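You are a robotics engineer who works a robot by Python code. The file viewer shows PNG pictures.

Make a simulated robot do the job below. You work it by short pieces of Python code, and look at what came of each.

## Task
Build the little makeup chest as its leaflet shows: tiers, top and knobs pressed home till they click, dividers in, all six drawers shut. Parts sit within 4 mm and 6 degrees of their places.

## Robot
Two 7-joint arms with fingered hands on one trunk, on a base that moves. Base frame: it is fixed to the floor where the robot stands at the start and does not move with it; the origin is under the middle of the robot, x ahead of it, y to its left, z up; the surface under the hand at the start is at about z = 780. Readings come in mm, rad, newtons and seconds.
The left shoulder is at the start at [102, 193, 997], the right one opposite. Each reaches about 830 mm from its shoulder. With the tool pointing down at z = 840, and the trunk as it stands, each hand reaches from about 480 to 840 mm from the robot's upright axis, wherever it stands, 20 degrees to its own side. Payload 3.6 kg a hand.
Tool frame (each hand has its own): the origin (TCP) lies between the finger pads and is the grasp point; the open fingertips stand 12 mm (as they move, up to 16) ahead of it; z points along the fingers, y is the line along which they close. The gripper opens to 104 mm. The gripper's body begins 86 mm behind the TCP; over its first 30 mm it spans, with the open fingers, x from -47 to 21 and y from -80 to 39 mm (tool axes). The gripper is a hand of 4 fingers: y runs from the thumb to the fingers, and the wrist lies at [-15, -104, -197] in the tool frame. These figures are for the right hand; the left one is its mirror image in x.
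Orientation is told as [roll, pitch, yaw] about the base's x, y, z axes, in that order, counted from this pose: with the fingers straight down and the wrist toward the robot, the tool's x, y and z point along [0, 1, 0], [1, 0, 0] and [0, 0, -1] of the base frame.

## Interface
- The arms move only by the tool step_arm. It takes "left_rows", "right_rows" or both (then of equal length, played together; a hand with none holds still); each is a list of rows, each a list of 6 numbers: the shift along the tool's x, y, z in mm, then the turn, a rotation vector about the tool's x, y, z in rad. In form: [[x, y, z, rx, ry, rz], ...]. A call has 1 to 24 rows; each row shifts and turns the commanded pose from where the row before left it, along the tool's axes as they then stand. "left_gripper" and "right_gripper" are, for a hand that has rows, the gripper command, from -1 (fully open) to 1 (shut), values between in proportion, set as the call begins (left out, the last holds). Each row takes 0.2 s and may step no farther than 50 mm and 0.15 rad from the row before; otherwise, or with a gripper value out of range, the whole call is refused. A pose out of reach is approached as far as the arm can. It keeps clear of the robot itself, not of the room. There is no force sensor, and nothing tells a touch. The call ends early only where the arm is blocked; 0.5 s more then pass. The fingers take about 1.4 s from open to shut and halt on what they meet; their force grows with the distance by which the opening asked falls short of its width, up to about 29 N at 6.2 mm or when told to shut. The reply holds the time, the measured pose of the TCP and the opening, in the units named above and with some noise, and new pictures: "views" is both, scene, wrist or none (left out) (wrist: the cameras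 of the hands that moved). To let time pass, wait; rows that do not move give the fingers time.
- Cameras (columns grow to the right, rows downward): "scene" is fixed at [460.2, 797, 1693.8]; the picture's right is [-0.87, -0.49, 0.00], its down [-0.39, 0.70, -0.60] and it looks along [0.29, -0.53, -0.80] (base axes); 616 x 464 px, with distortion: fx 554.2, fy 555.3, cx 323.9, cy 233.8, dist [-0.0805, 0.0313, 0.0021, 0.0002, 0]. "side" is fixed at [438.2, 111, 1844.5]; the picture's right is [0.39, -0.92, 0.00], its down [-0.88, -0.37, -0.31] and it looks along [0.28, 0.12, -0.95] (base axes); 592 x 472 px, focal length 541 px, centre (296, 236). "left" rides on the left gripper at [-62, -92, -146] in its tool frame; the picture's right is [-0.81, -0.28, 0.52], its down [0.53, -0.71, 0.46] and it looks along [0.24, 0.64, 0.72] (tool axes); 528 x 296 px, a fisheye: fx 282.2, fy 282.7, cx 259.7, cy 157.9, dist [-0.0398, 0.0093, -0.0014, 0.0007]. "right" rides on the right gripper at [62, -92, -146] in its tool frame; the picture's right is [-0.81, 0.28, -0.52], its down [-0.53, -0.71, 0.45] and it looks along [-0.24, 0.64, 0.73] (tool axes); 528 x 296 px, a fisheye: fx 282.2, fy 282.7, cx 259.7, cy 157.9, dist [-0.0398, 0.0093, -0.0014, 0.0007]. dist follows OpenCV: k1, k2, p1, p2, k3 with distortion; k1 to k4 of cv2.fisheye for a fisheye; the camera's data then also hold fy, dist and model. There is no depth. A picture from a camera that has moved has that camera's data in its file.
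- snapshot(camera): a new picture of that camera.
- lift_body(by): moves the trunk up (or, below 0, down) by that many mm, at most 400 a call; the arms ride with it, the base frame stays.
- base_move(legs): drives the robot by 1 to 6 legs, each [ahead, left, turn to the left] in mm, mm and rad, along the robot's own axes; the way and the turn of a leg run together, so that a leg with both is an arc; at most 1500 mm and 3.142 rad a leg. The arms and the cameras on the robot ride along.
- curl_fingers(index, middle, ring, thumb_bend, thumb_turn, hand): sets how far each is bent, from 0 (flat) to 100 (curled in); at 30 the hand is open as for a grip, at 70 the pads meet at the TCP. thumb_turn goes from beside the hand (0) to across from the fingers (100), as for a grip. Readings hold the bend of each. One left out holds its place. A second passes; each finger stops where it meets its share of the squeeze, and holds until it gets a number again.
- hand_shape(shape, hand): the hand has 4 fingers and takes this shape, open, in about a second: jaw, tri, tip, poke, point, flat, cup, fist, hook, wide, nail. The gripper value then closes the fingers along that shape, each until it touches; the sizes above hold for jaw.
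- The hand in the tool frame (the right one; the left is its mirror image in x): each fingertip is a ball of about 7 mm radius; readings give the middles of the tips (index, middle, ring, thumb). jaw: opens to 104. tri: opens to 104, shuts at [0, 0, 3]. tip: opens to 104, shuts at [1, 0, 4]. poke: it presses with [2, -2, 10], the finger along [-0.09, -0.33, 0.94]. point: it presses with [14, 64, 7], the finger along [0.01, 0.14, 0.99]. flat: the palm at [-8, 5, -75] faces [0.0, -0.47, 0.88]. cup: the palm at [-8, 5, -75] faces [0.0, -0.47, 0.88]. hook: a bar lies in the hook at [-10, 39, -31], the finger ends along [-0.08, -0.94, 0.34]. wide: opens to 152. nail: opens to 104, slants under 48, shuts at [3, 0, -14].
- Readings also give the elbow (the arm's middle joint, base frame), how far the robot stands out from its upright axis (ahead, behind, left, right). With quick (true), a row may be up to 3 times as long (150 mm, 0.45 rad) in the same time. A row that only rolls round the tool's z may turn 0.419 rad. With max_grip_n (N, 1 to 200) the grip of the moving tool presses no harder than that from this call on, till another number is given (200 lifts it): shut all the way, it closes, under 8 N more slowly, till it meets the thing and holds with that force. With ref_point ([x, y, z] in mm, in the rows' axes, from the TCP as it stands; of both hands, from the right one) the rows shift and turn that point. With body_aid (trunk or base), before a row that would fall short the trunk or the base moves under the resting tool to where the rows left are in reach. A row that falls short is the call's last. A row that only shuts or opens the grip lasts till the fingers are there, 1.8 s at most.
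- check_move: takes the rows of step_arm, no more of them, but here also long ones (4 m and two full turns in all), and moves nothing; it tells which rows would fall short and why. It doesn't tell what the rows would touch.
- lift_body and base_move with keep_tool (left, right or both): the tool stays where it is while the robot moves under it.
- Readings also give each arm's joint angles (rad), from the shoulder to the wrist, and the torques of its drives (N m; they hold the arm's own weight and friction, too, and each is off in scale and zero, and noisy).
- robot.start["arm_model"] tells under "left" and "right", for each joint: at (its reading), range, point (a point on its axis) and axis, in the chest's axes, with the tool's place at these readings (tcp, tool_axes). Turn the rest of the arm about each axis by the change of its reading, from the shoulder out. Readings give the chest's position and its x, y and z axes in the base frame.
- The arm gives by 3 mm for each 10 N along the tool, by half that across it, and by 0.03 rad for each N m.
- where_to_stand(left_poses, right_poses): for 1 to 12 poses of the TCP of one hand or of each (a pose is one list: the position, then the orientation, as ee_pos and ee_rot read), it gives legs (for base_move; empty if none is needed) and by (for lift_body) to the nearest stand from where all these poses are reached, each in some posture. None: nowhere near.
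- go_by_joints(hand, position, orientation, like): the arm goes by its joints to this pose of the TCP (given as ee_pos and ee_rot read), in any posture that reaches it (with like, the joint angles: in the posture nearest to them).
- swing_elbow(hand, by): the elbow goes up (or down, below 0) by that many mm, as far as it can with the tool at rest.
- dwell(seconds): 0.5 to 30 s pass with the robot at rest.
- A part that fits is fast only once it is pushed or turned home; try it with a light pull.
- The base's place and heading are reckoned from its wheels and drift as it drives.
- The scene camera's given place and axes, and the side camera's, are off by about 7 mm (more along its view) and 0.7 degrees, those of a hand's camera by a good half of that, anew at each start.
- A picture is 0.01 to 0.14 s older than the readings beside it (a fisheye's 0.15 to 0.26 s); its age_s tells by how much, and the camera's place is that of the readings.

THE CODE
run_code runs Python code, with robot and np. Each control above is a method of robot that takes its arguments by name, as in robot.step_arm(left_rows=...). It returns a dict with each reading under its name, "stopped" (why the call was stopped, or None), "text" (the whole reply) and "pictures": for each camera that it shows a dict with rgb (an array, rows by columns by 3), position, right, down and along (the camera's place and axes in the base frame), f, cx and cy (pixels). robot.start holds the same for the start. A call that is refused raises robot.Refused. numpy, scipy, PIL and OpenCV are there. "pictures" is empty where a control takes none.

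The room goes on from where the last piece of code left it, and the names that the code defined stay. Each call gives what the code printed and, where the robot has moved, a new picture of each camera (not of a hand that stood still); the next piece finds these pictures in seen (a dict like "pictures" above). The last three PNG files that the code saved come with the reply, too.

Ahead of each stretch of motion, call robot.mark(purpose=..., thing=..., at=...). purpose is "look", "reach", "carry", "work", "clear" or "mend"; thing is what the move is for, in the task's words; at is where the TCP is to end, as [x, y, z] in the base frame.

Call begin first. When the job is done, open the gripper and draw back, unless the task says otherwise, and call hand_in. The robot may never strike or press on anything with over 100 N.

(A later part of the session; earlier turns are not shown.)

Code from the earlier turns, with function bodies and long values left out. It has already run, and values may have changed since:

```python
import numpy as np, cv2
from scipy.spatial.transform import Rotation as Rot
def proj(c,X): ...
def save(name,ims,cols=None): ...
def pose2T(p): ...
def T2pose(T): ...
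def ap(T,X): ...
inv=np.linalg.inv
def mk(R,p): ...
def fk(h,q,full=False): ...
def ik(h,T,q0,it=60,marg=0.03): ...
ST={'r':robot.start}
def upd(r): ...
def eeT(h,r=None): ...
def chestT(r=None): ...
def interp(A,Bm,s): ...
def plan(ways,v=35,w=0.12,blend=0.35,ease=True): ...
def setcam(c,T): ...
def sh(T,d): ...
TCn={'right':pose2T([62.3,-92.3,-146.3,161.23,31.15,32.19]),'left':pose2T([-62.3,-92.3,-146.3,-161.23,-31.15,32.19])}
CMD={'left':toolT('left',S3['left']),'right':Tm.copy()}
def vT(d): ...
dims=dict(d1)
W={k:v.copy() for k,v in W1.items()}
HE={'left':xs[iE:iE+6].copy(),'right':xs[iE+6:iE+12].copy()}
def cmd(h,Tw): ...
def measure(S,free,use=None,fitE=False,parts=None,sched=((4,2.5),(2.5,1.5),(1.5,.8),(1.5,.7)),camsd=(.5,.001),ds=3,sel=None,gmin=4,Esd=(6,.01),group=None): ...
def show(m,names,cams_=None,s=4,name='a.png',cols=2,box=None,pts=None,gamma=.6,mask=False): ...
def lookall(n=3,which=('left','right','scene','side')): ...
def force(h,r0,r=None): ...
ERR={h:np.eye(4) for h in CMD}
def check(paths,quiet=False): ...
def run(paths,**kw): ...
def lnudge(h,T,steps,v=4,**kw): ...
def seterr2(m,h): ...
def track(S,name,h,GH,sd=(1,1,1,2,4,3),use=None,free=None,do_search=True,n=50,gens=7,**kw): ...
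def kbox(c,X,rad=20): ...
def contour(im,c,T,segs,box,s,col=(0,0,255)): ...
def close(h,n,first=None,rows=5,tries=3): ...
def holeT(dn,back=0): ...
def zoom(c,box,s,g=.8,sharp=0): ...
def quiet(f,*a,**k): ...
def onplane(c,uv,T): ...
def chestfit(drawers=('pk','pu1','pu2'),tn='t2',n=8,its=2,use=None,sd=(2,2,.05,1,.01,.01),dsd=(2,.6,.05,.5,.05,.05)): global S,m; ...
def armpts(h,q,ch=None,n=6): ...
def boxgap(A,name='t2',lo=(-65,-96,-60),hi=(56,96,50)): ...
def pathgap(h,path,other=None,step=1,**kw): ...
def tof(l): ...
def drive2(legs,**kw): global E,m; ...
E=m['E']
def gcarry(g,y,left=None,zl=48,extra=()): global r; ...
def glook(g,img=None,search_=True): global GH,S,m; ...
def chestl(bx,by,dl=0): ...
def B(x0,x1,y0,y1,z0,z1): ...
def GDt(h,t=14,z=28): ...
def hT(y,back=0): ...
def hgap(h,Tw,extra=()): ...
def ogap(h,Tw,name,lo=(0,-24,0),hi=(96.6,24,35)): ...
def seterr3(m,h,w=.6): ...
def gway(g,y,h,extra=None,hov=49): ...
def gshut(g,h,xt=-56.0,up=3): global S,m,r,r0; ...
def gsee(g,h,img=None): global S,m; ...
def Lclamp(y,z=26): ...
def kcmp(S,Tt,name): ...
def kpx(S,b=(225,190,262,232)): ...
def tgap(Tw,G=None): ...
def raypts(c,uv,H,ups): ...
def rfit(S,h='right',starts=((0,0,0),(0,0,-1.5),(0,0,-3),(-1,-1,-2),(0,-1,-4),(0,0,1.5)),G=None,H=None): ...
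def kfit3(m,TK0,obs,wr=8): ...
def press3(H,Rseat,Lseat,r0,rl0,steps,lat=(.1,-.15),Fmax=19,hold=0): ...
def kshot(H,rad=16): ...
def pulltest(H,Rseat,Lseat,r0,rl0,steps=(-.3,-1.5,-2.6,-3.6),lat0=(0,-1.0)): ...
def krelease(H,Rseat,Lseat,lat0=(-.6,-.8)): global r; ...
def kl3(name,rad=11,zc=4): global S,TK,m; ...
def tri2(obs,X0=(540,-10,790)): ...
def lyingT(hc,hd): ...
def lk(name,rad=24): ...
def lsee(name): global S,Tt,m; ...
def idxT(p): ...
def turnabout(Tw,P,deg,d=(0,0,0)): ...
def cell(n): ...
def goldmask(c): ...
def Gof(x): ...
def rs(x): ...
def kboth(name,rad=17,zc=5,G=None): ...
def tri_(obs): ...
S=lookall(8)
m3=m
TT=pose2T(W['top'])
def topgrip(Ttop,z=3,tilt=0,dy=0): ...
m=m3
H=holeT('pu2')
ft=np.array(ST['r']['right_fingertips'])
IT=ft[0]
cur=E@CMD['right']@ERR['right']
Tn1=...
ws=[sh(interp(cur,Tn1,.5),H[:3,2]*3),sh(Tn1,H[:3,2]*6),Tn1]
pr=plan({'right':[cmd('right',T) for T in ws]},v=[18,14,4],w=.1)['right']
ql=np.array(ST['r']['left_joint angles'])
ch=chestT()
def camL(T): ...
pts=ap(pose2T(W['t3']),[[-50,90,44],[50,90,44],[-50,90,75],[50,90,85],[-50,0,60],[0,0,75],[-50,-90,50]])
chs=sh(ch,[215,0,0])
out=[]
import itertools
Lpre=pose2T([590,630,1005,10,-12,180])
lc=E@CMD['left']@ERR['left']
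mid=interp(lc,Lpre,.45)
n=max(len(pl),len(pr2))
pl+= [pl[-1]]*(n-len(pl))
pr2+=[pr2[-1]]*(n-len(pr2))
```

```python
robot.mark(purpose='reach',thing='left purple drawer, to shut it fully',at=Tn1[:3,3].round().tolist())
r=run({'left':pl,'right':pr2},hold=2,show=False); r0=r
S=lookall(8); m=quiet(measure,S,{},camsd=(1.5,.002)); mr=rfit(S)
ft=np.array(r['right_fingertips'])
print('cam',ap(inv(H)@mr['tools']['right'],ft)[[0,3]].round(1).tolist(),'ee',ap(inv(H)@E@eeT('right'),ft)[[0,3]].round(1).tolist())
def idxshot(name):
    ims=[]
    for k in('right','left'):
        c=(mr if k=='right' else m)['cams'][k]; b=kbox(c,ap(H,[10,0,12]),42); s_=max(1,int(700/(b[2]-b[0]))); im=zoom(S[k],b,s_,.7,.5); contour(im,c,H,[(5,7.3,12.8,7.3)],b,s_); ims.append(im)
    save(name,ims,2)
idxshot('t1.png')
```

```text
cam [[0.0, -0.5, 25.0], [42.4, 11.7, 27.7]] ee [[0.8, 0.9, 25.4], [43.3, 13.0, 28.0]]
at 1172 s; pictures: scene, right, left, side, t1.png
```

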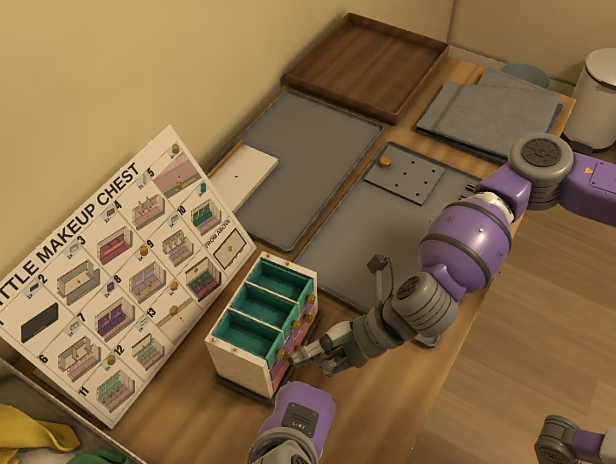

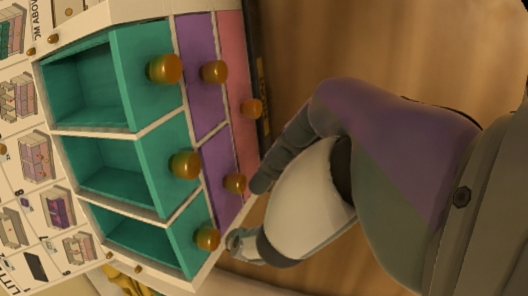

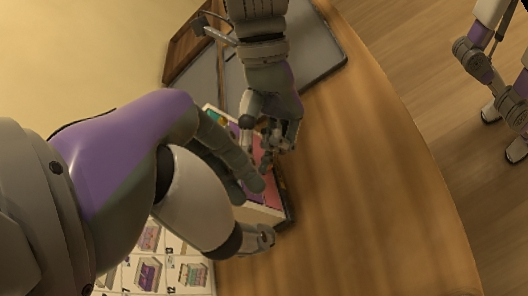

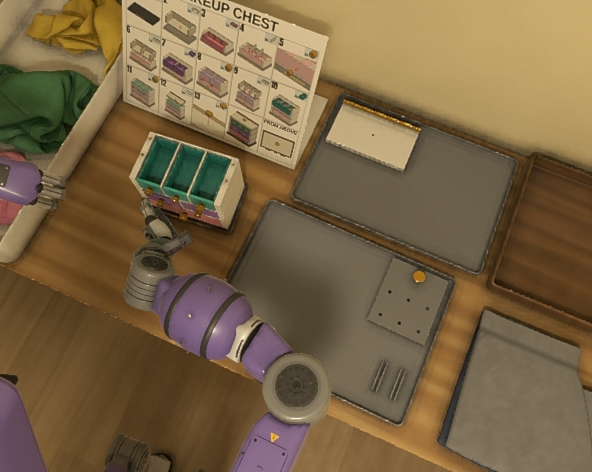

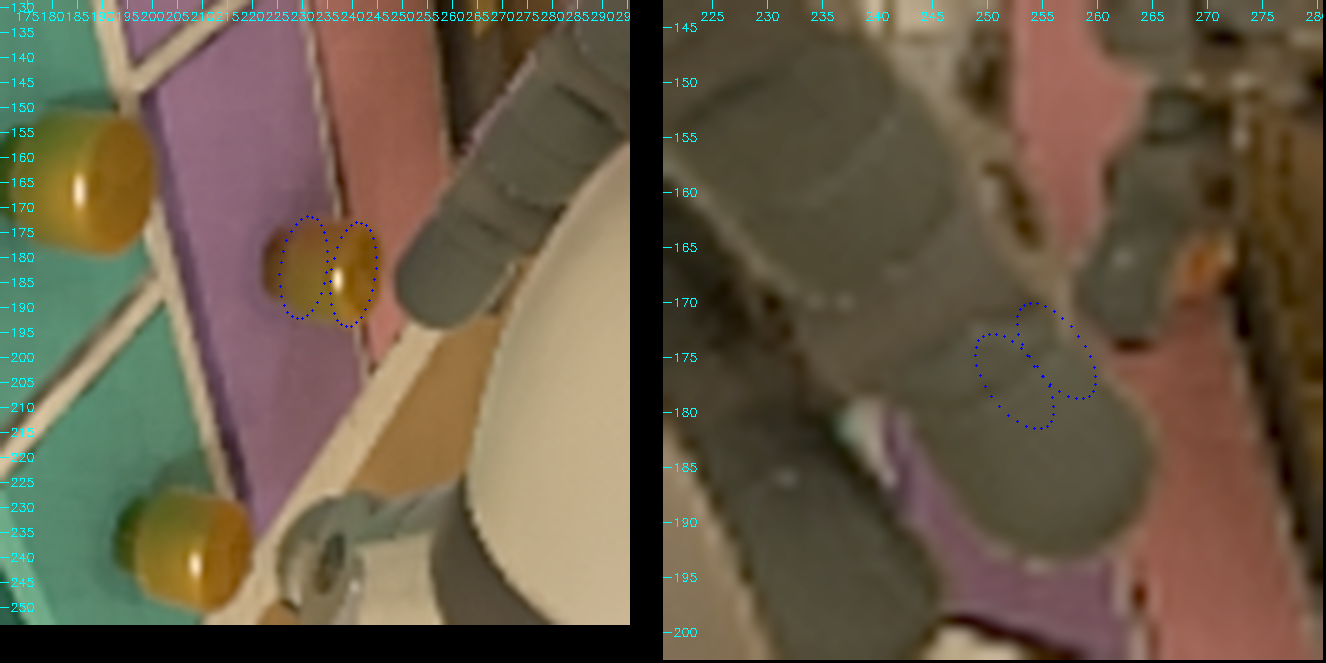

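```python
robot.mark(purpose='work',thing='push the left purple drawer shut',at=sh(Tn1,-H[:3,2]*7.5)[:3,3].round().tolist())
r=lnudge('right',H,[[-.3,0,-7.8]],v=2,hold=2,show=False); print(force('right',r0))
chestfit(('pk','pu1','pu2','g1','g2','g3'),'t3',its=1)
show(m,['t3','t2','t1','pk','pu1','pu2','g1','g2','g3'],s=4,name='t2.png',cols=1,cams_=['right'])
```

```text
[ 4.72  2.75 -0.35]
n 6668 med 0.221
t3 [759.17 463.84 886.1    4.25   0.02   0.02] d [ 0.27  0.18 -0.   -0.16  0.    0.  ] sd [0.14 0.14 0.05 0.04 0.01 0.01]
cams {'left': [-0.35, -1.1, 0.34, 0.06, 0.01, 0.05], 'right': [0.01, -0.71, 0.66, 0.06, 0.08, -0.1], 'scene': [0.06, 0.08, -0.18, 0.0, -0.0, -0.0], 'side': [-0.02, -0.02, 0.08, 0.0, -0.01, 0.02]} E [ 0. -0.  0.]
n 6575 med 0.195
t3 [759.25 463.79 886.09   4.24   0.02   0.02] d [ 0.08 -0.05 -0.01 -0.01  0.   -0.  ] sd [0.14 0.12 0.05 0.05 0.01 0.01]
pk [707.63 459.6  802.94   4.31   0.12   0.02] d [-0.35  0.06  0.    0.    0.02 -0.  ] sd [0.18 0.36 0.05 0.15 0.05 0.05]
pu1 [712.75 420.48 846.36   4.01   0.02   0.03] d [-0.59 -0.06 -0.    0.08 -0.   -0.  ] sd [0.24 0.22 0.05 0.35 0.05 0.05]
pu2 [706.58 498.36 846.41   4.48  -0.01  -0.04] d [ 1.52 -0.26  0.    0.15 -0.    0.  ] sd [0.28 0.51 0.05 0.39 0.05 0.05]
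g1 [709.75 459.58 890.1    4.05   0.04   0.05] d [ 0.17 -0.92  0.01 -0.34 -0.01  0.01] sd [0.17 0.22 0.05 0.21 0.05 0.05]
g2 [705.19 512.17 890.14   4.3    0.     0.05] d [ 0.12 -0.3   0.02  0.5  -0.02  0.01] sd [0.18 0.21 0.05 0.19 0.05 0.05]
g3 [713.25 408.24 890.46   4.18   0.01   0.04] d [-0.06  0.75 -0.01 -0.29  0.01  0.  ] sd [0.18 0.17 0.05 0.14 0.05 0.05]
cams {'left': [-0.19, -1.0, 0.38, 0.06, 0.02, 0.04], 'right': [-0.08, -0.81, 0.69, 0.04, 0.08, -0.08], 'scene': [0.02, 0.14, -0.24, 0.0, -0.0, -0.01], 'side': [-0.02, -0.05, 0.06, 0.0, -0.01, 0.03]} E [ 0. -0.  0.]
pk rel [-51.36  -0.48   4.05   0.14   0.09  -0.  ] back bottom [45.24 -0.24  3.89] back top [45.29 -0.24 36.89]
pu1 rel [-49.55 -39.77   4.06  -0.23  -0.     0.  ] back bottom [ 47.05 -40.16   4.07] back top [ 47.05 -40.16  37.07]
pu2 rel [-49.95  38.34   4.09   0.24  -0.04  -0.07] back bottom [46.65 38.75  4.15] back top [46.63 38.79 37.15]
g1 rel [-49.67  -0.54   3.99  -0.19   0.01   0.03] back bottom [46.93 -0.86  3.97] back top [46.93 -0.88 36.97]
g2 rel [-50.33  52.24   4.01   0.06  -0.02   0.03] back bottom [46.27 52.35  4.05] back top [46.26 52.33 37.05]
g3 rel [-49.97 -52.     4.38  -0.06  -0.02   0.01] back bottom [ 46.63 -52.11   4.41] back top [ 46.62 -52.11  37.41]
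at 1173 s; pictures: scene, right, side, t2.png
```

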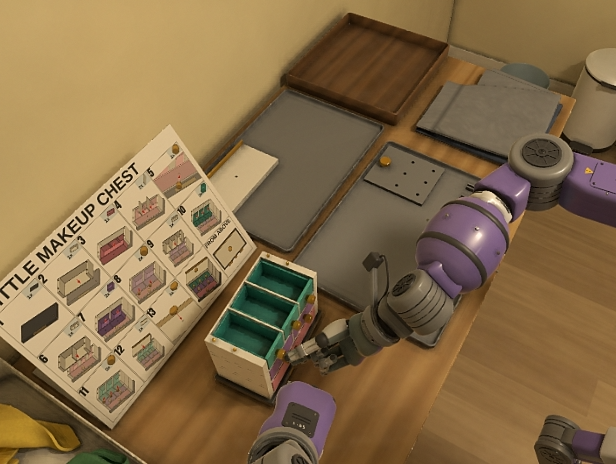

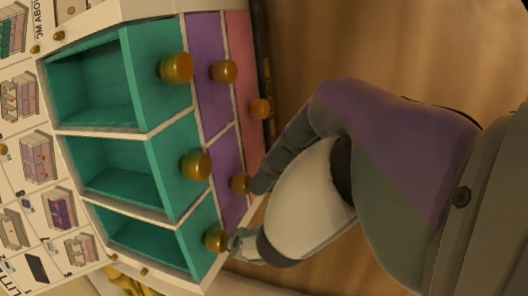

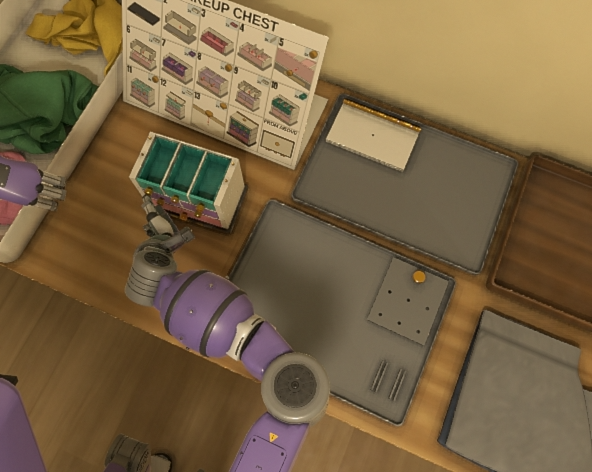

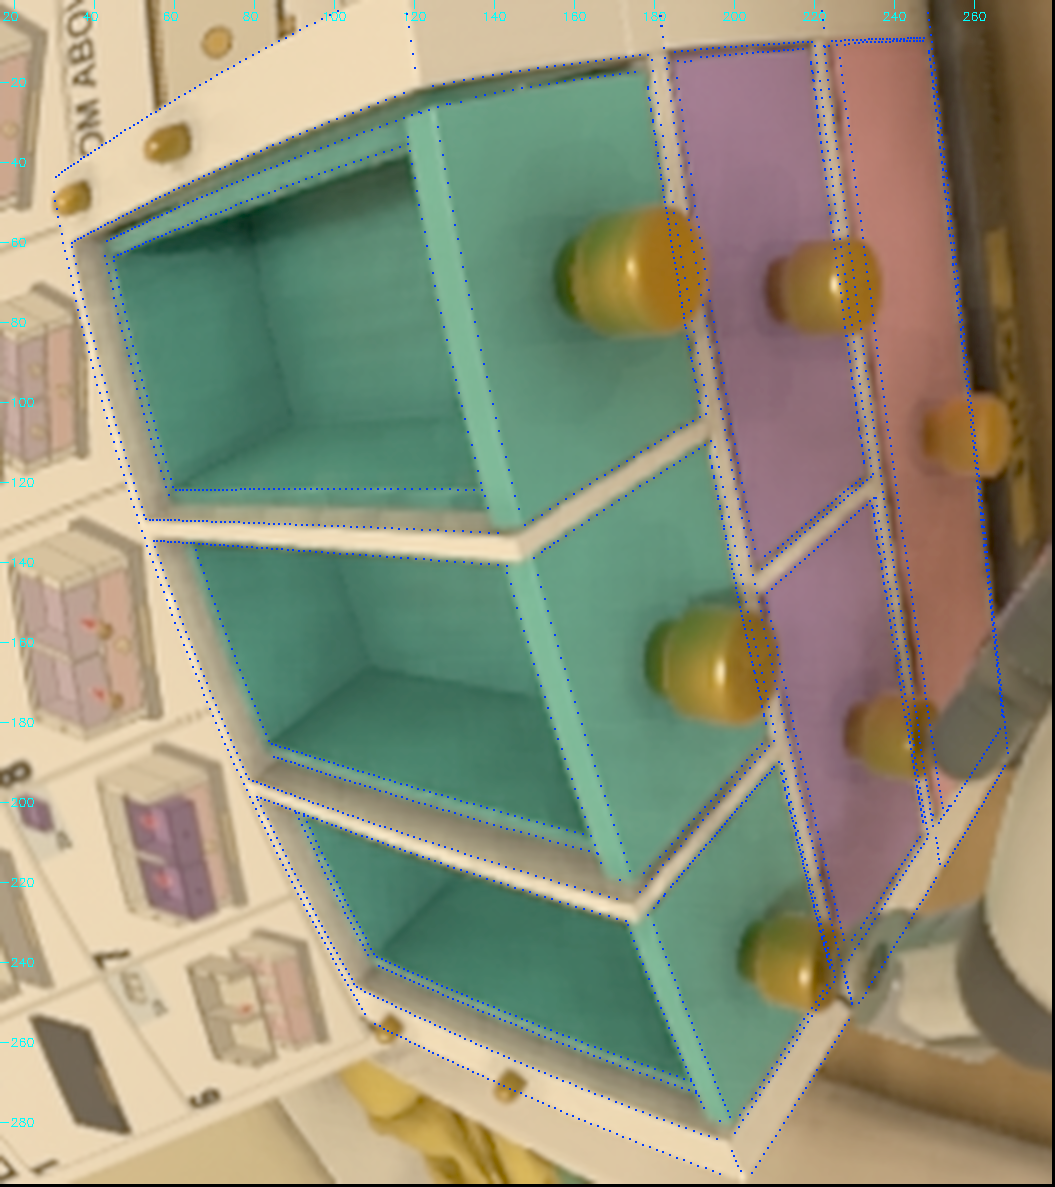

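```python
T3=pose2T(W['t3'])@mk(np.eye(3),[0,0,43.6+3])
print([onplane(m['cams']['right'],uv,T3).round(1).tolist() for uv in((58.5,35.5),(34.5,49),(144,270.5),(113,256.5))])
ERR['right']=np.eye(4); qa=np.array(ST['r']['right_joint angles']); ch=chestT()
cur=E@CMD['right']; Tb=sh(cur,H[:3,2]*32+[0,-15,8])
Tpp=sh(topgrip(TT,7,3),[-215-35,0,85])
qb,e=ik('right',inv(ch)@cmd('right',Tpp),np.array([1.9,.8,-1.4,1.3,1.9,-1.4,-.2])); print(qb,e)
q1,e=ik('right',inv(ch)@cmd('right',Tb),qa)
ws=[Tb]
for s in np.linspace(0,1,7)[1:]:
    T=E@ch@fk('right',q1*(1-s)+qb*s); P=Tb[:3,3]*(1-s)+Tpp[:3,3]*s+np.sin(np.pi*s)*np.array([-55,-10,10]); print(T[:3,3].round(),P.round(),T[:3,2])
    ws.append(mk(T[:3,:3],P))
ws[-1]=Tpp
pr=plan({'right':[cmd('right',T) for T in ws]},v=[14]+[32]*6,w=.14,blend=.5)['right']; print(len(pr))
print(check({'right':pr})); pathgap('right',pr,step=2,name='t3',lo=(-66,-96,-103)); print([tgap(E@T) for T in pr])
print(T2pose(Tpp),ap(topgrip(TT,7,3),[[0,57,4],[0,-57,4]]))
```

```text
[[-0.9, -84.1, 0.0], [35.4, -84.4, 0.0], [-1.2, 82.5, 0.0], [36.7, 83.6, 0.0]]
[ 2.11  0.57 -1.6   1.27  1.04 -1.02  0.88] 8.250275301177834e-06
[703. 415. 893.] [647. 424. 898.] [ 0.91  0.37 -0.19]
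[735. 348. 885.] [649. 368. 899.] [ 0.95 -0.06 -0.31]
[751. 288. 876.] [664. 315. 898.] [ 0.76 -0.39 -0.52]
[759. 241. 870.] [694. 265. 895.] [ 0.45 -0.49 -0.75]
[769. 204. 871.] [736. 217. 888.] [ 0.17 -0.33 -0.93]
[786. 170. 881.] [786. 170. 881.] [ 0.05 -0.   -1.  ]
33
33 rows: every row is in reach
True
0 [678.0, 494.0, 889.0] chest (-5, 20) arm (118, 17, 19) table 52 q [2.0, 0.2, -1.7, 1.6, 0.8, -1.0, -2.4]
2 [657.0, 480.0, 894.0] chest (17, 20) arm (124, 17, 19) table 57 q [2.0, 0.2, -1.7, 1.7, 0.8, -1.0, -2.4]
4 [650.0, 459.0, 897.0] chest (25, 20) arm (140, 17, 19) table 59 q [2.0, 0.3, -1.6, 1.8, 0.7, -1.1, -2.1]
6 [648.0, 435.0, 898.0] chest (29, 20) arm (158, 17, 19) table 62 q [1.9, 0.3, -1.5, 1.9, 0.7, -1.2, -1.9]
8 [648.0, 412.0, 898.0] chest (31, 20) arm (166, 14, 19) table 67 q [1.9, 0.3, -1.5, 1.9, 0.7, -1.3, -1.7]
10 [648.0, 389.0, 899.0] chest (32, 20) arm (173, 14, 19) table 72 q [1.8, 0.3, -1.4, 1.9, 0.7, -1.4, -1.5]
12 [651.0, 367.0, 899.0] chest (31, 20) arm (180, 14, 19) table 77 q [1.8, 0.4, -1.3, 1.9, 0.6, -1.4, -1.3]
14 [656.0, 345.0, 899.0] chest (30, 20) arm (185, 15, 19) table 83 q [1.8, 0.4, -1.3, 1.9, 0.6, -1.5, -1.1]
16 [663.0, 323.0, 898.0] chest (28, 19) arm (194, 15, 19) table 89 q [1.7, 0.4, -1.2, 1.9, 0.6, -1.5, -0.9]
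18 [672.0, 302.0, 897.0] chest (14, 19) arm (208, 15, 19) table 95 q [1.7, 0.4, -1.1, 1.8, 0.6, -1.5, -0.7]
20 [684.0, 281.0, 896.0] chest (8, 16) arm (228, 15, 19) table 95 q [1.6, 0.4, -1.0, 1.8, 0.6, -1.5, -0.5]
22 [698.0, 261.0, 894.0] chest (22, 16) arm (252, 11, 16) table 93 q [1.6, 0.4, -0.9, 1.7, 0.6, -1.5, -0.4]
24 [714.0, 241.0, 892.0] chest (53, 16) arm (273, 11, 16) table 91 q [1.6, 0.4, -0.8, 1.6, 0.5, -1.5, -0.2]
26 [732.0, 222.0, 889.0] chest (87, 16) arm (275, 0, 0) table 88 q [1.6, 0.4, -0.7, 1.6, 0.5, -1.5, -0.0]
28 [751.0, 203.0, 886.0] chest (118, 21) arm (275, 0, 0) table 85 q [1.6, 0.3, -0.7, 1.5, 0.5, -1.5, 0.1]
30 [771.0, 184.0, 883.0] chest (119, 21) arm (275, 0, 0) table 82 q [1.6, 0.3, -0.6, 1.4, 0.4, -1.4, 0.3]
32 [786.0, 170.0, 881.0] chest (128, 21) arm (275, 0, 0) table 80 q [1.6, 0.3, -0.5, 1.3, 0.4, -1.4, 0.4]
[5, 17, 28, 38, 46, 46, 44, 44, 45, 46, 48, 52, 53, 54, 54, 55, 47, 39, 35, 36, 41, 41, 45, 50, 58, 71, 88, 105, 123, 131, 131, 135, 138]
[786.02 170.12 881.03  89.04   0.   177.  ] [[1093.14  169.16  795.01]
 [ 979.31  171.07  789.05]]
at 1173 s; pictures: scene, side
```

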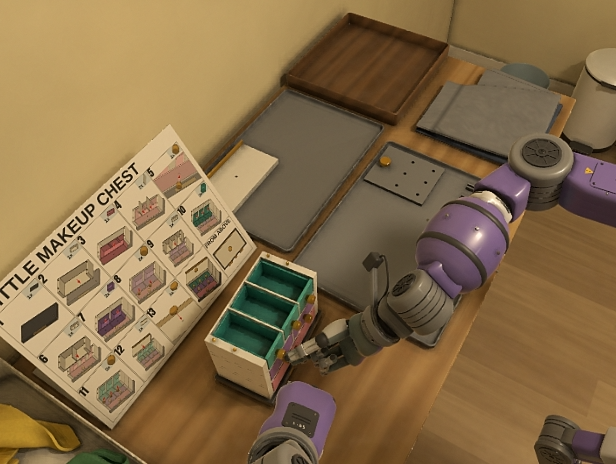

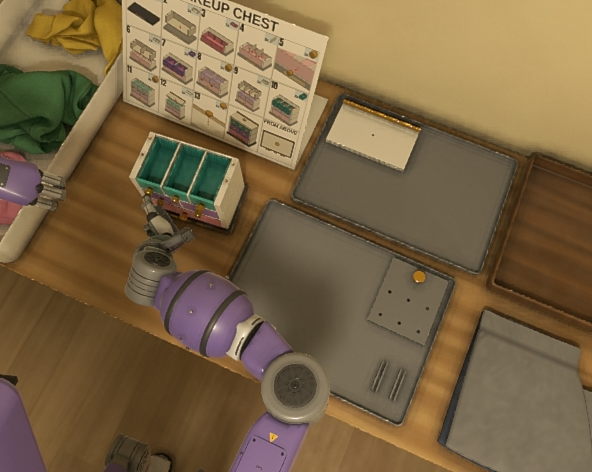

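```python
ws=[Tb]
for s in np.linspace(0,1,7)[1:]:
    T=E@ch@fk('right',q1*(1-s)+qb*s); P=Tb[:3,3]*(1-s)+Tpp[:3,3]*s+np.sin(np.pi*s)*np.array([-62,-45,10])
    ws.append(mk(T[:3,:3],P))
ws[-1]=Tpp
pr=plan({'right':[cmd('right',T) for T in ws]},v=[14]+[34]*6,w=.145,blend=.5)['right']; print(len(pr))
q=qa.copy(); gaps=[]
for T in pr:
    q,e=ik('right',inv(ch)@T,q); gaps.append((boxgap(armpts('right',q),name='t3',lo=(-66,-96,-103))[0],tgap(E@T)))
print(gaps)
assert min(g[0] for g in gaps[4:])>20
robot.mark(purpose='reach',thing='top panel',at=topgrip(TT,10.6,3)[:3,3].round().tolist())
r=run({'right':pr},show=False)
r=upd(robot.hand_shape(shape='wide',hand='right')); print(r['right_finger_gap'],r['right_fingertips'],r['right_joint angles'],r['robot x, y, heading'])
```

```text
32
[(-5, 5), (7, 17), (17, 29), (24, 40), (27, 47), (30, 44), (33, 46), (35, 48), (37, 53), (38, 59), (39, 60), (41, 65), (45, 69), (50, 73), (49, 69), (45, 65), (43, 62), (42, 62), (39, 66), (37, 70), (40, 70), (47, 73), (59, 75), (73, 80), (87, 89), (102, 103), (118, 118), (129, 133), (125, 139), (123, 136), (126, 137), (128, 138)]
150.1 [[5.5, 81.4, -13.1], [-12.4, 81.0, -11.8], [-27.6, 79.0, -14.0], [-1.8, -82.1, -14.4]] [1.595, 0.325, -0.578, 1.274, 0.443, -1.414, 0.438] [75.6, 332.6, 0.009]
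at 1182 s; pictures: scene, right, side
```

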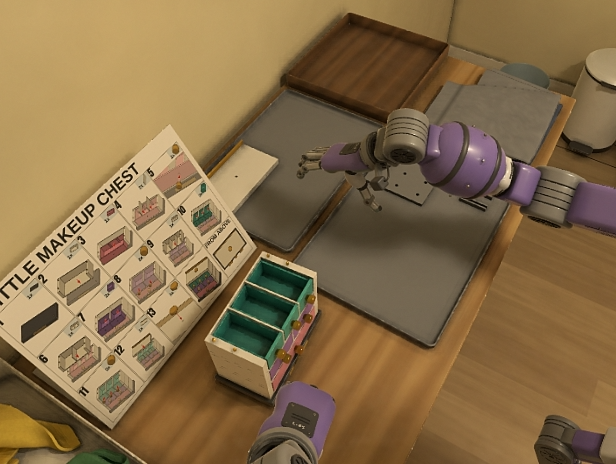

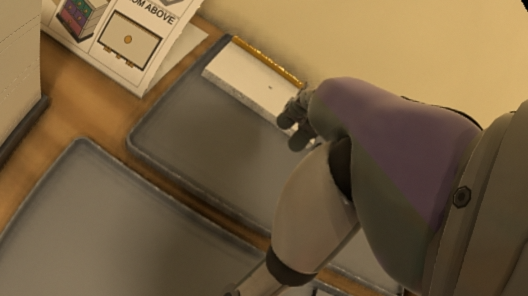

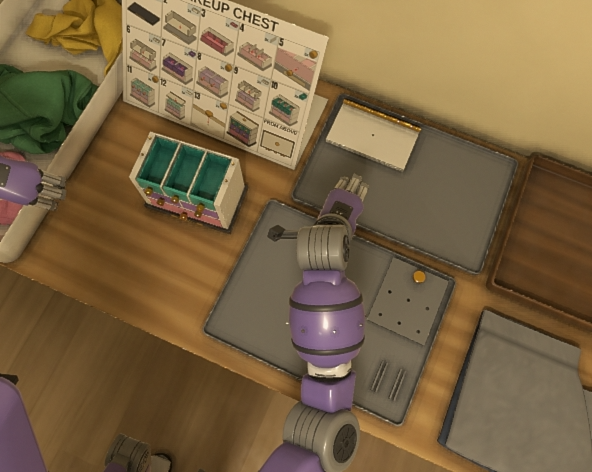

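```python
S=drive2([[215,0,0]])
S=lookall(8); m=measure(S,{},fitE=True,sched=((6,4),(4,2.5),(2.5,1.5),(1.5,.8),(1.5,.7))); E=m['E']; print(T2pose(E))
for h in('left','right'): seterr2(m,h); print(h,T2pose(ERR[h]),T2pose(m['tools'][h]))
show(m,['t3','t2','top'],s=2,name='t1.png',cols=2,cams_=['left','right'])
```

```text
[291.3, 333.1, -0.001] [354.6, 331.5, 1108.6] [0.8405, 0.0014, -0.5418]
t1183.7 left pos [ 805.7  629.3 1006.7] err [ 1.72 -0.24 -2.43] [-0.03 -0.23  0.09] gap 23.3 q [2.05, 1.21, -1.1, 1.64, 1.99, -1.42, -1.0] elb [504.4, 806.1, 1096.1]
t1183.7 right pos [1000.9  170.8  880.1] err [-0.33 -0.28 -1.61] [-0.03  0.01  0.04] gap 151.5 q [1.6, 0.33, -0.58, 1.27, 0.44, -1.42, 0.44] elb [644.0, 54.8, 960.4]
n 5731 med 0.205
cams {'left': [0.42, 0.37, 0.83, 0.01, -0.06, -0.0], 'right': [-1.11, 1.01, 1.05, -0.07, -0.07, -0.02], 'scene': [-0.0, 0.12, -0.17, -0.0, 0.0, -0.01], 'side': [-0.02, -0.0, -0.17, 0.01, -0.0, 0.01]} E [-0.41  1.36  0.07]
[-2.36  2.17  0.   -0.29  0.    0.  ]
left [-0.34  0.53  4.82 -0.07  0.21 -0.15] [ 805.51  627.24 1004.34    9.63  -11.84 -179.8 ]
right [ 0.15 -0.59  1.96 -0.01  0.01  0.1 ] [999.22 168.33 879.73  88.72  -0.21 177.5 ]
at 1184 s; pictures: scene, right, left, side, t1.png
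```

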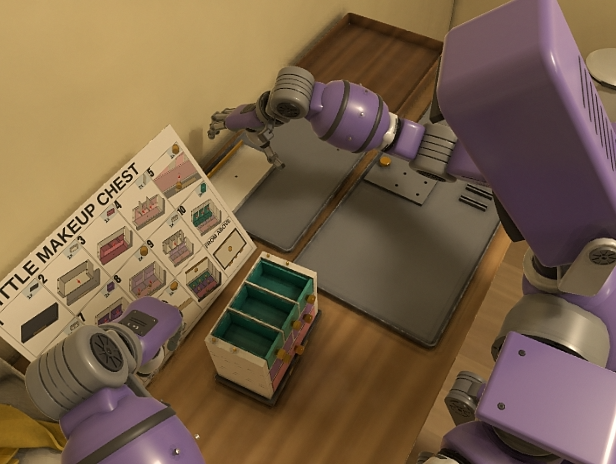

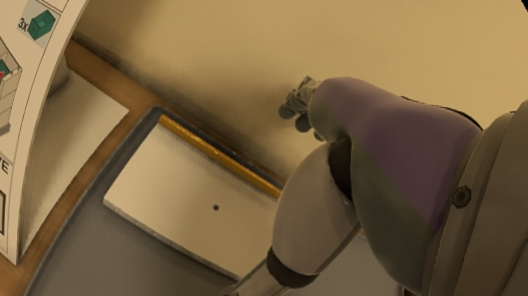

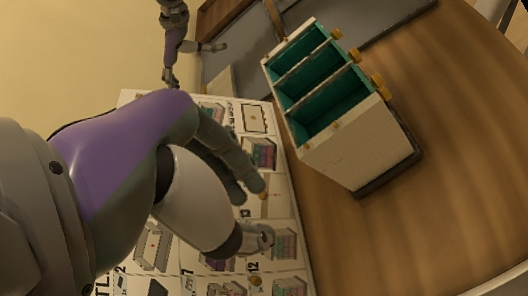

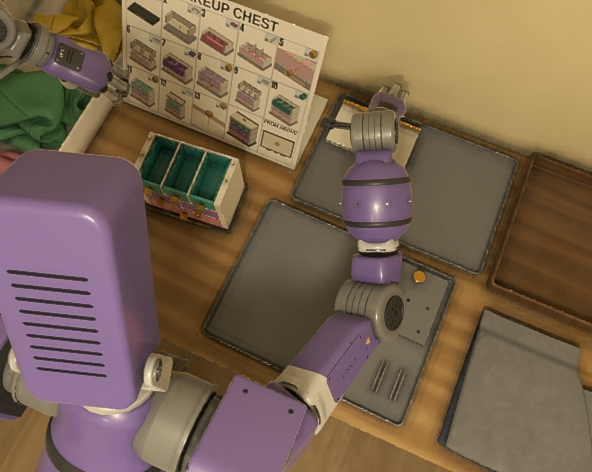

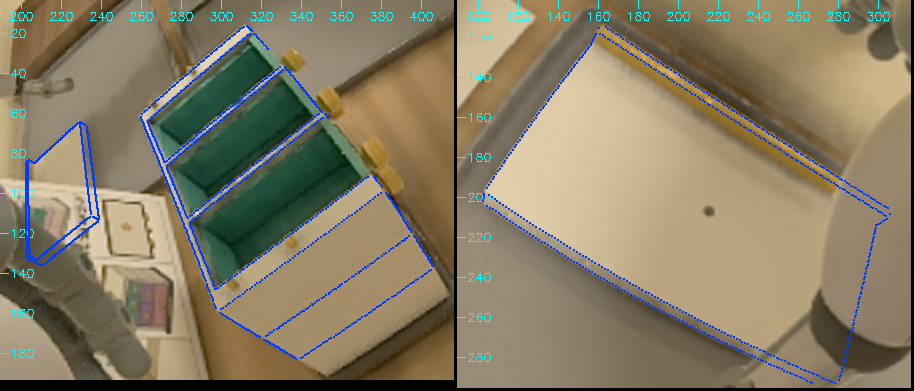

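```python
gw=lambda g:1-2*g/152
TT=pose2T(W['top']); Tg=topgrip(TT,10.6,3,dy=2)
Th=sh(Tg,[-1.5,0,26])
p=plan({'right':[cmd('right',T) for T in(sh(Th,[-8,0,25]),Th)]},v=[14,9],w=.1); pathgap('right',p['right'],step=3,name='t3')
r=run(p,grip={'right':gw(112)},hold=2,show=False); ft=np.array(r['right_fingertips']); print(r['right_finger_gap'],ft.tolist())
S=lookall(8); m=measure(S,{'top':[1,1,.05,.5,.01,.01]},camsd=(1.5,.002)); TT=pose2T(m['W']['top'])
print('cam',ap(inv(TT)@m['tools']['right'],ft).round(1).tolist()); print('ee',ap(inv(TT)@E@eeT('right'),ft).round(1).tolist())
show(m,['top'],s=3,name='t2.png',cols=2,cams_=['right','scene'])
```

```text
0 [1005.0, 169.0, 876.0] chest (155, 21) arm (275, 0, 0) table 75 q [1.6, 0.3, -0.6, 1.2, 0.4, -1.4, 0.4]
3 [1028.0, 172.0, 848.0] chest (154, 21) arm (275, 0, 0) table 47 q [1.6, 0.3, -0.6, 1.1, 0.4, -1.3, 0.4]
6 [1035.0, 172.0, 828.0] chest (153, 21) arm (275, 0, 0) table 27 q [1.6, 0.2, -0.6, 1.0, 0.4, -1.2, 0.4]
113.4 [[6.3, 62.5, -0.1], [-10.6, 63.0, 2.3], [-27.9, 64.8, -2.2], [0.8, -63.0, -1.2]]
n 5679 med 0.199
top [1035.97  170.07  785.03   -1.12   -0.     -0.  ] d [-0.05 -0.05  0.   -0.16  0.    0.  ] sd [0.23 0.3  0.05 0.13 0.01 0.01]
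cams {'left': [0.72, 0.18, 1.56, 0.07, -0.09, 0.05], 'right': [-1.76, 0.91, 1.13, 0.0, -0.02, -0.03], 'scene': [0.03, 0.12, -0.16, -0.0, 0.0, -0.0], 'side': [-0.02, -0.0, -0.16, 0.01, -0.0, 0.01]} E [ 0.  0. -0.]
cam [[62.3, 8.6, 43.6], [63.0, -8.3, 41.2], [64.7, -25.6, 45.8], [-63.0, 2.4, 38.0]]
ee [[62.2, 7.7, 45.1], [62.9, -9.2, 42.7], [64.6, -26.5, 47.3], [-63.1, 1.3, 39.1]]
at 1186 s; pictures: scene, right, side, t2.png
```

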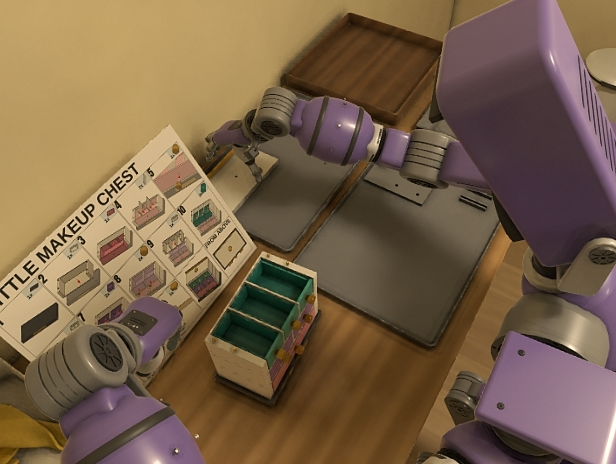

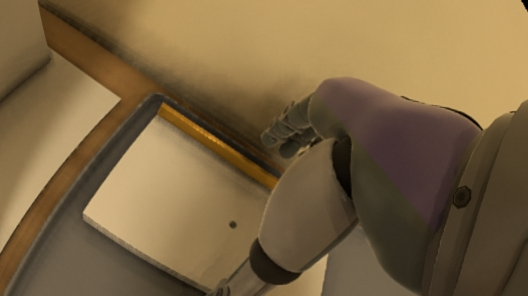

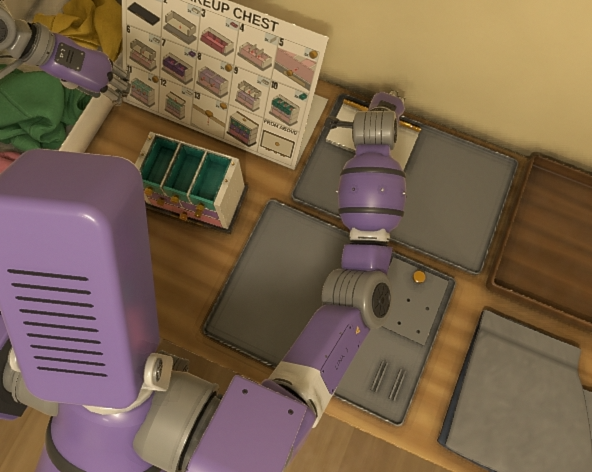

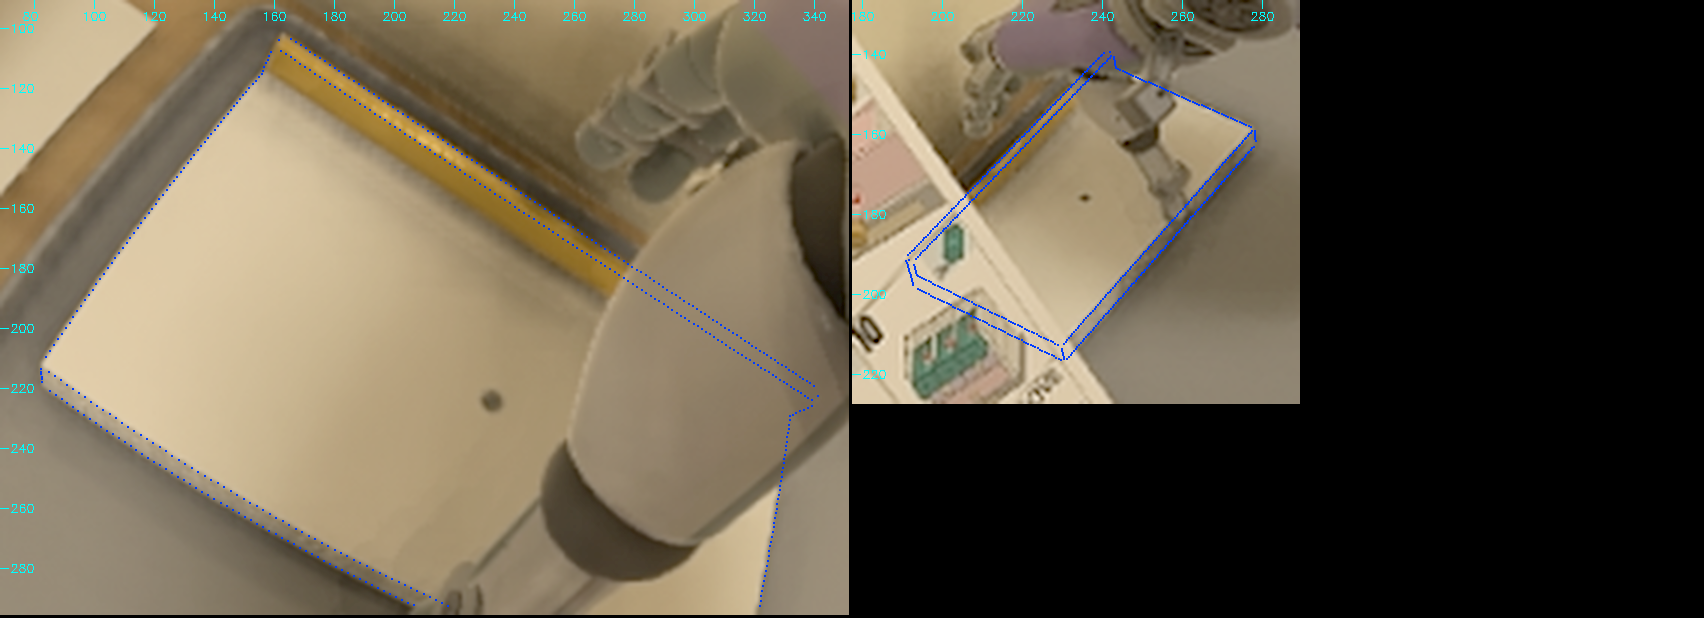

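```python
r0=ST['r']
r=run(plan({'right':[sh(CMD['right'],[-1.3,-.5,-14]),sh(CMD['right'],[-1.3,-.5,-27.2])]},v=[7,4]),hold=1,show=False); print(force('right',r0),r['right_fingertips'])
S=lookall(6); m=measure(S,{'top':[1,1,.05,.5,.01,.01]},camsd=(1.5,.002)); TT=pose2T(m['W']['top']); ft=np.array(r['right_fingertips'])
print('cam',ap(inv(TT)@m['tools']['right'],ft).round(1).tolist()); print('ee',ap(inv(TT)@E@eeT('right'),ft).round(1).tolist())
show(m,['top'],s=3,name='t1.png',cols=2,cams_=['right'])
```

```text
[-0.19 -0.23 -0.15] [[6.3, 62.5, -0.1], [-10.6, 63.0, 2.3], [-27.9, 64.8, -2.2], [0.8, -63.0, -1.2]]
n 5509 med 0.199
top [1036.02  170.07  785.03   -1.06   -0.     -0.  ] d [ 0.   -0.05  0.   -0.1   0.    0.  ] sd [0.24 0.3  0.05 0.13 0.01 0.01]
cams {'left': [0.81, 0.05, 1.49, 0.08, -0.11, 0.06], 'right': [-1.49, 0.82, 1.95, -0.0, -0.01, -0.01], 'scene': [0.05, 0.1, -0.12, -0.0, -0.0, -0.01], 'side': [-0.02, -0.01, -0.14, 0.01, -0.0, 0.02]} E [ 0. -0. -0.]
cam [[59.7, 8.4, 15.7], [60.4, -8.5, 13.3], [62.1, -25.8, 17.9], [-65.6, 2.4, 9.9]]
ee [[59.9, 7.8, 17.1], [60.7, -9.1, 14.7], [62.3, -26.4, 19.3], [-65.4, 1.5, 11.1]]
at 1188 s; pictures: scene, right, side, t1.png
```

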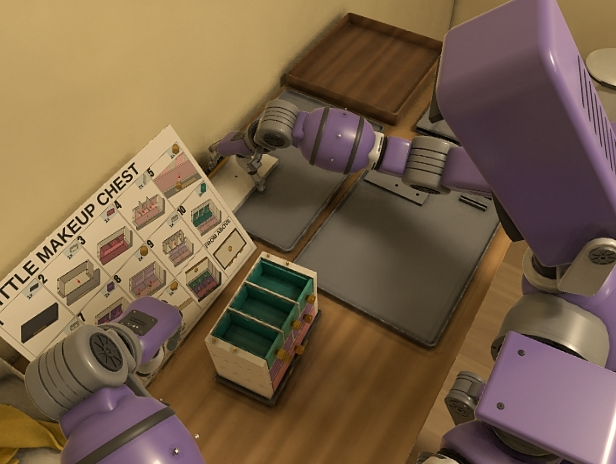

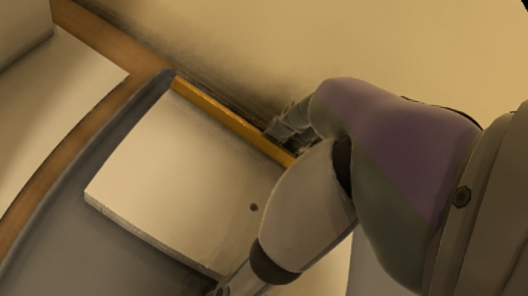

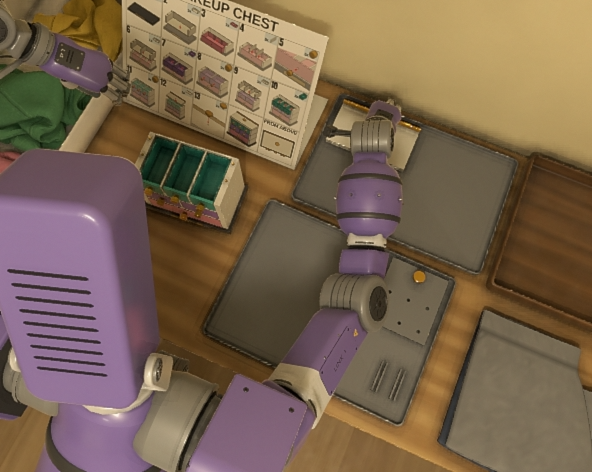

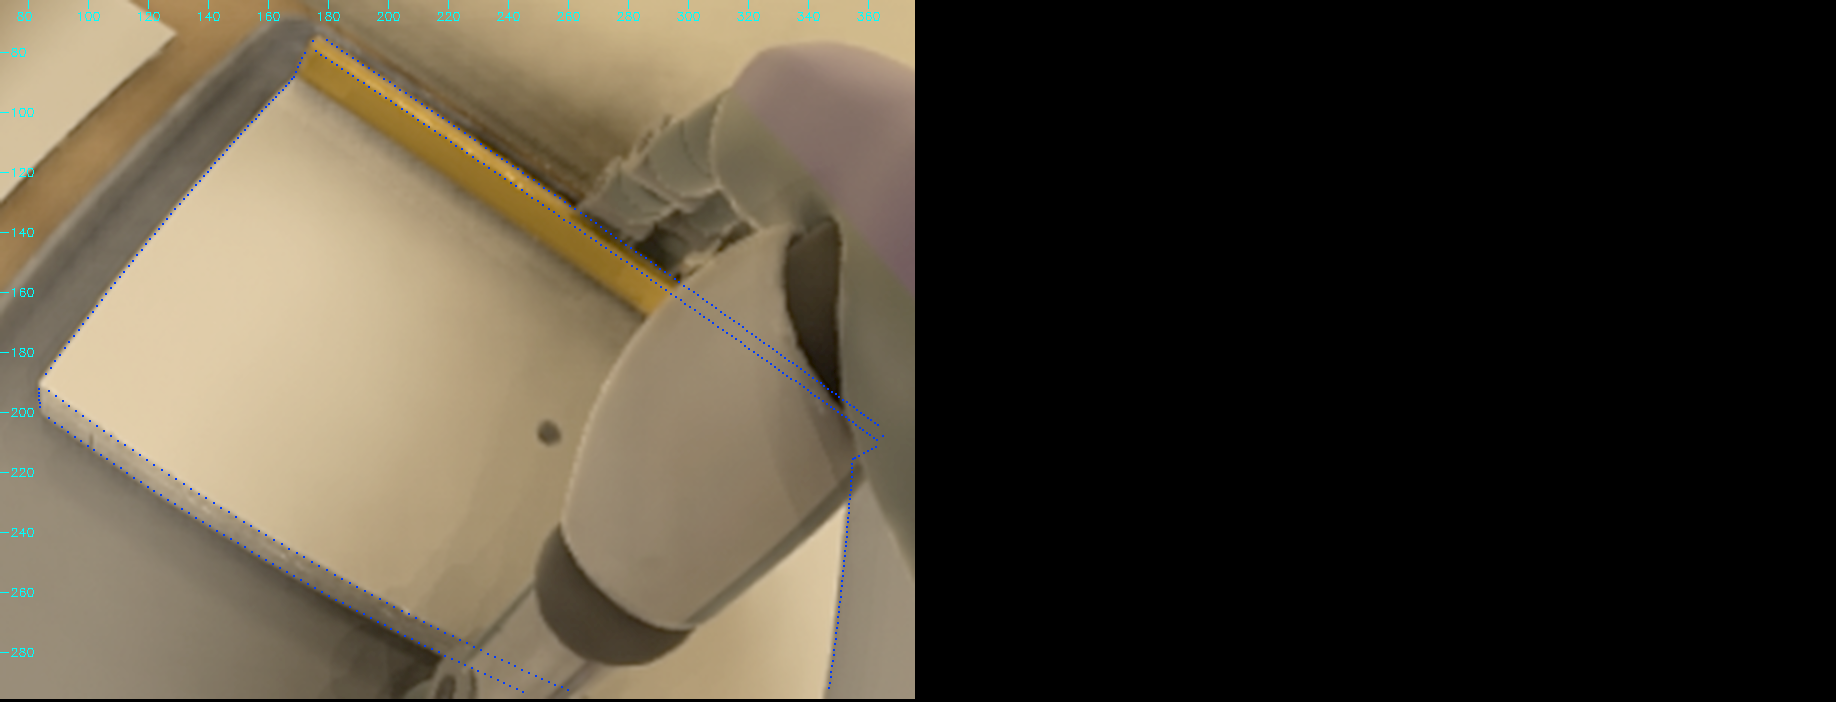

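```python
r=close('right',20,first=[2.6,0,.7],rows=4); print(force('right',r0))
S=lookall(6); m=measure(S,{'top':[2,2,1,1,1,1]},camsd=(1.5,.002)); W['top']=m['W']['top']; TT=pose2T(W['top']); ft=np.array(r['right_fingertips'])
print('cam',ap(inv(TT)@m['tools']['right'],ft).round(1).tolist())
GH=inv(m['tools']['right'])@TT; seterr2(m,'right')
```

```text
gap 97.8 [[6.1, 58.2, 3.1], [-11.2, 54.2, 3.6], [-27.3, 54.4, -0.1], [-0.1, -56.0, 3.5]]
[ 0.01 -0.09 -0.74]
n 5498 med 0.196
top [1033.95  170.01  785.77   -1.13    0.04    0.39] d [-2.07 -0.12  0.75 -0.17  0.04  0.39] sd [0.42 0.34 0.53 0.17 0.32 0.26]
cams {'left': [0.64, 0.28, 1.69, 0.08, -0.09, 0.06], 'right': [-1.56, 1.29, 1.33, 0.01, -0.02, -0.02], 'scene': [0.06, 0.1, -0.12, -0.0, -0.0, -0.01], 'side': [-0.02, -0.01, -0.15, 0.01, -0.0, 0.02]} E [ 0. -0. -0.]
cam [[58.9, 7.6, 13.2], [55.0, -9.8, 12.5], [55.1, -25.8, 16.3], [-55.1, 0.6, 6.8]]
at 1189 s; pictures: scene, right, side
```

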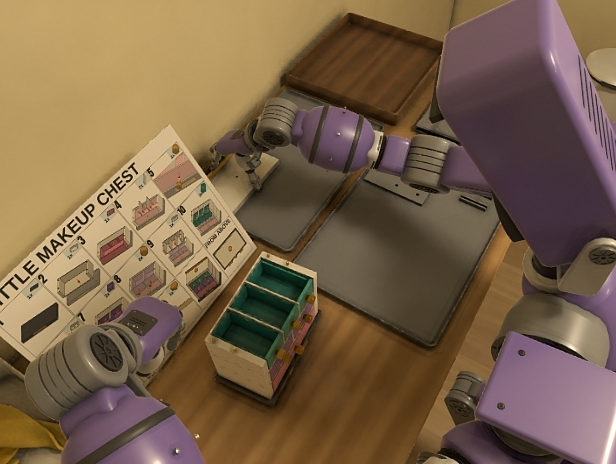

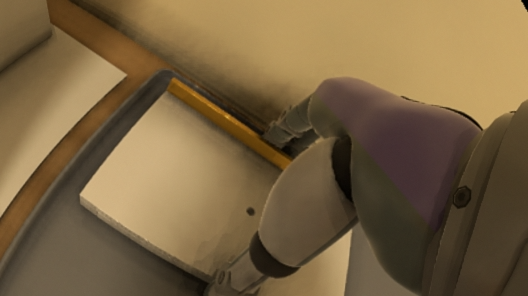

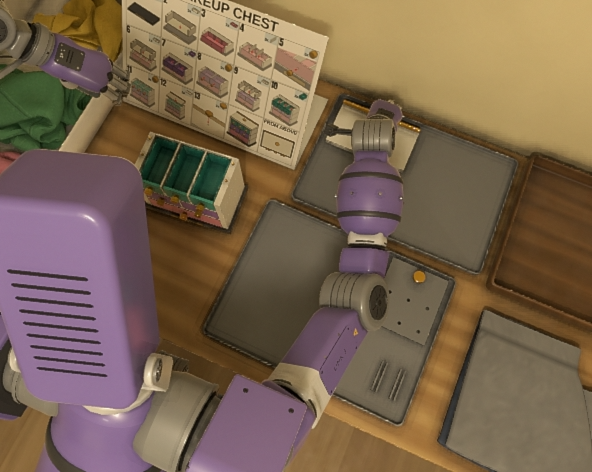

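```python
Tgoal=pose2T(W['t3'])@mk(np.eye(3),[0,0,dims['tH']])
robot.mark(purpose='carry',thing='top panel',at=(Tgoal@inv(GH))[:3,3].round().tolist())
C=CMD['right']
r=run(plan({'right':[sh(C,[-1,0,10]),sh(C,[-12,0,40])]},v=[5,12]),hold=2,show=False); print(r['right_finger_gap'],r['right_fingertips'],force('right',r0))
S=lookall(6); m,GH=track(S,'top','right',GH)
show(m,['top'],s=3,name='t2.png',cols=2,cams_=['right','scene'])
```

```text
30.2 [[5.9, 30.4, 3.9], [-11.3, 21.5, 3.3], [-26.8, 38.0, -0.3], [-0.8, -13.6, 3.1]] [ 0.01 -0.01  0.27]
search [5.3  0.28 3.54 4.27 8.28 1.28] 289.0
n 5297 med 0.214
top [1025.89  170.75  831.25    1.52    9.51    5.42] d [-0.77  0.36  0.2   1.15  1.39  0.7 ] sd [0.63 0.4  0.75 0.32 0.48 0.42]
cams {'left': [0.4, -0.04, 1.07, 0.03, -0.04, 0.03], 'right': [-0.13, 0.04, -0.02, -0.0, -0.01, -0.0], 'scene': [0.01, 0.12, -0.17, -0.0, 0.0, -0.01], 'side': [-0.02, 0.0, -0.19, 0.01, -0.0, 0.01]} E [ 0. -0. -0.]
slip in hand [3.15 1.25 3.99] [4.85 9.72 2.31]
at 1192 s; pictures: scene, right, side, t2.png
```

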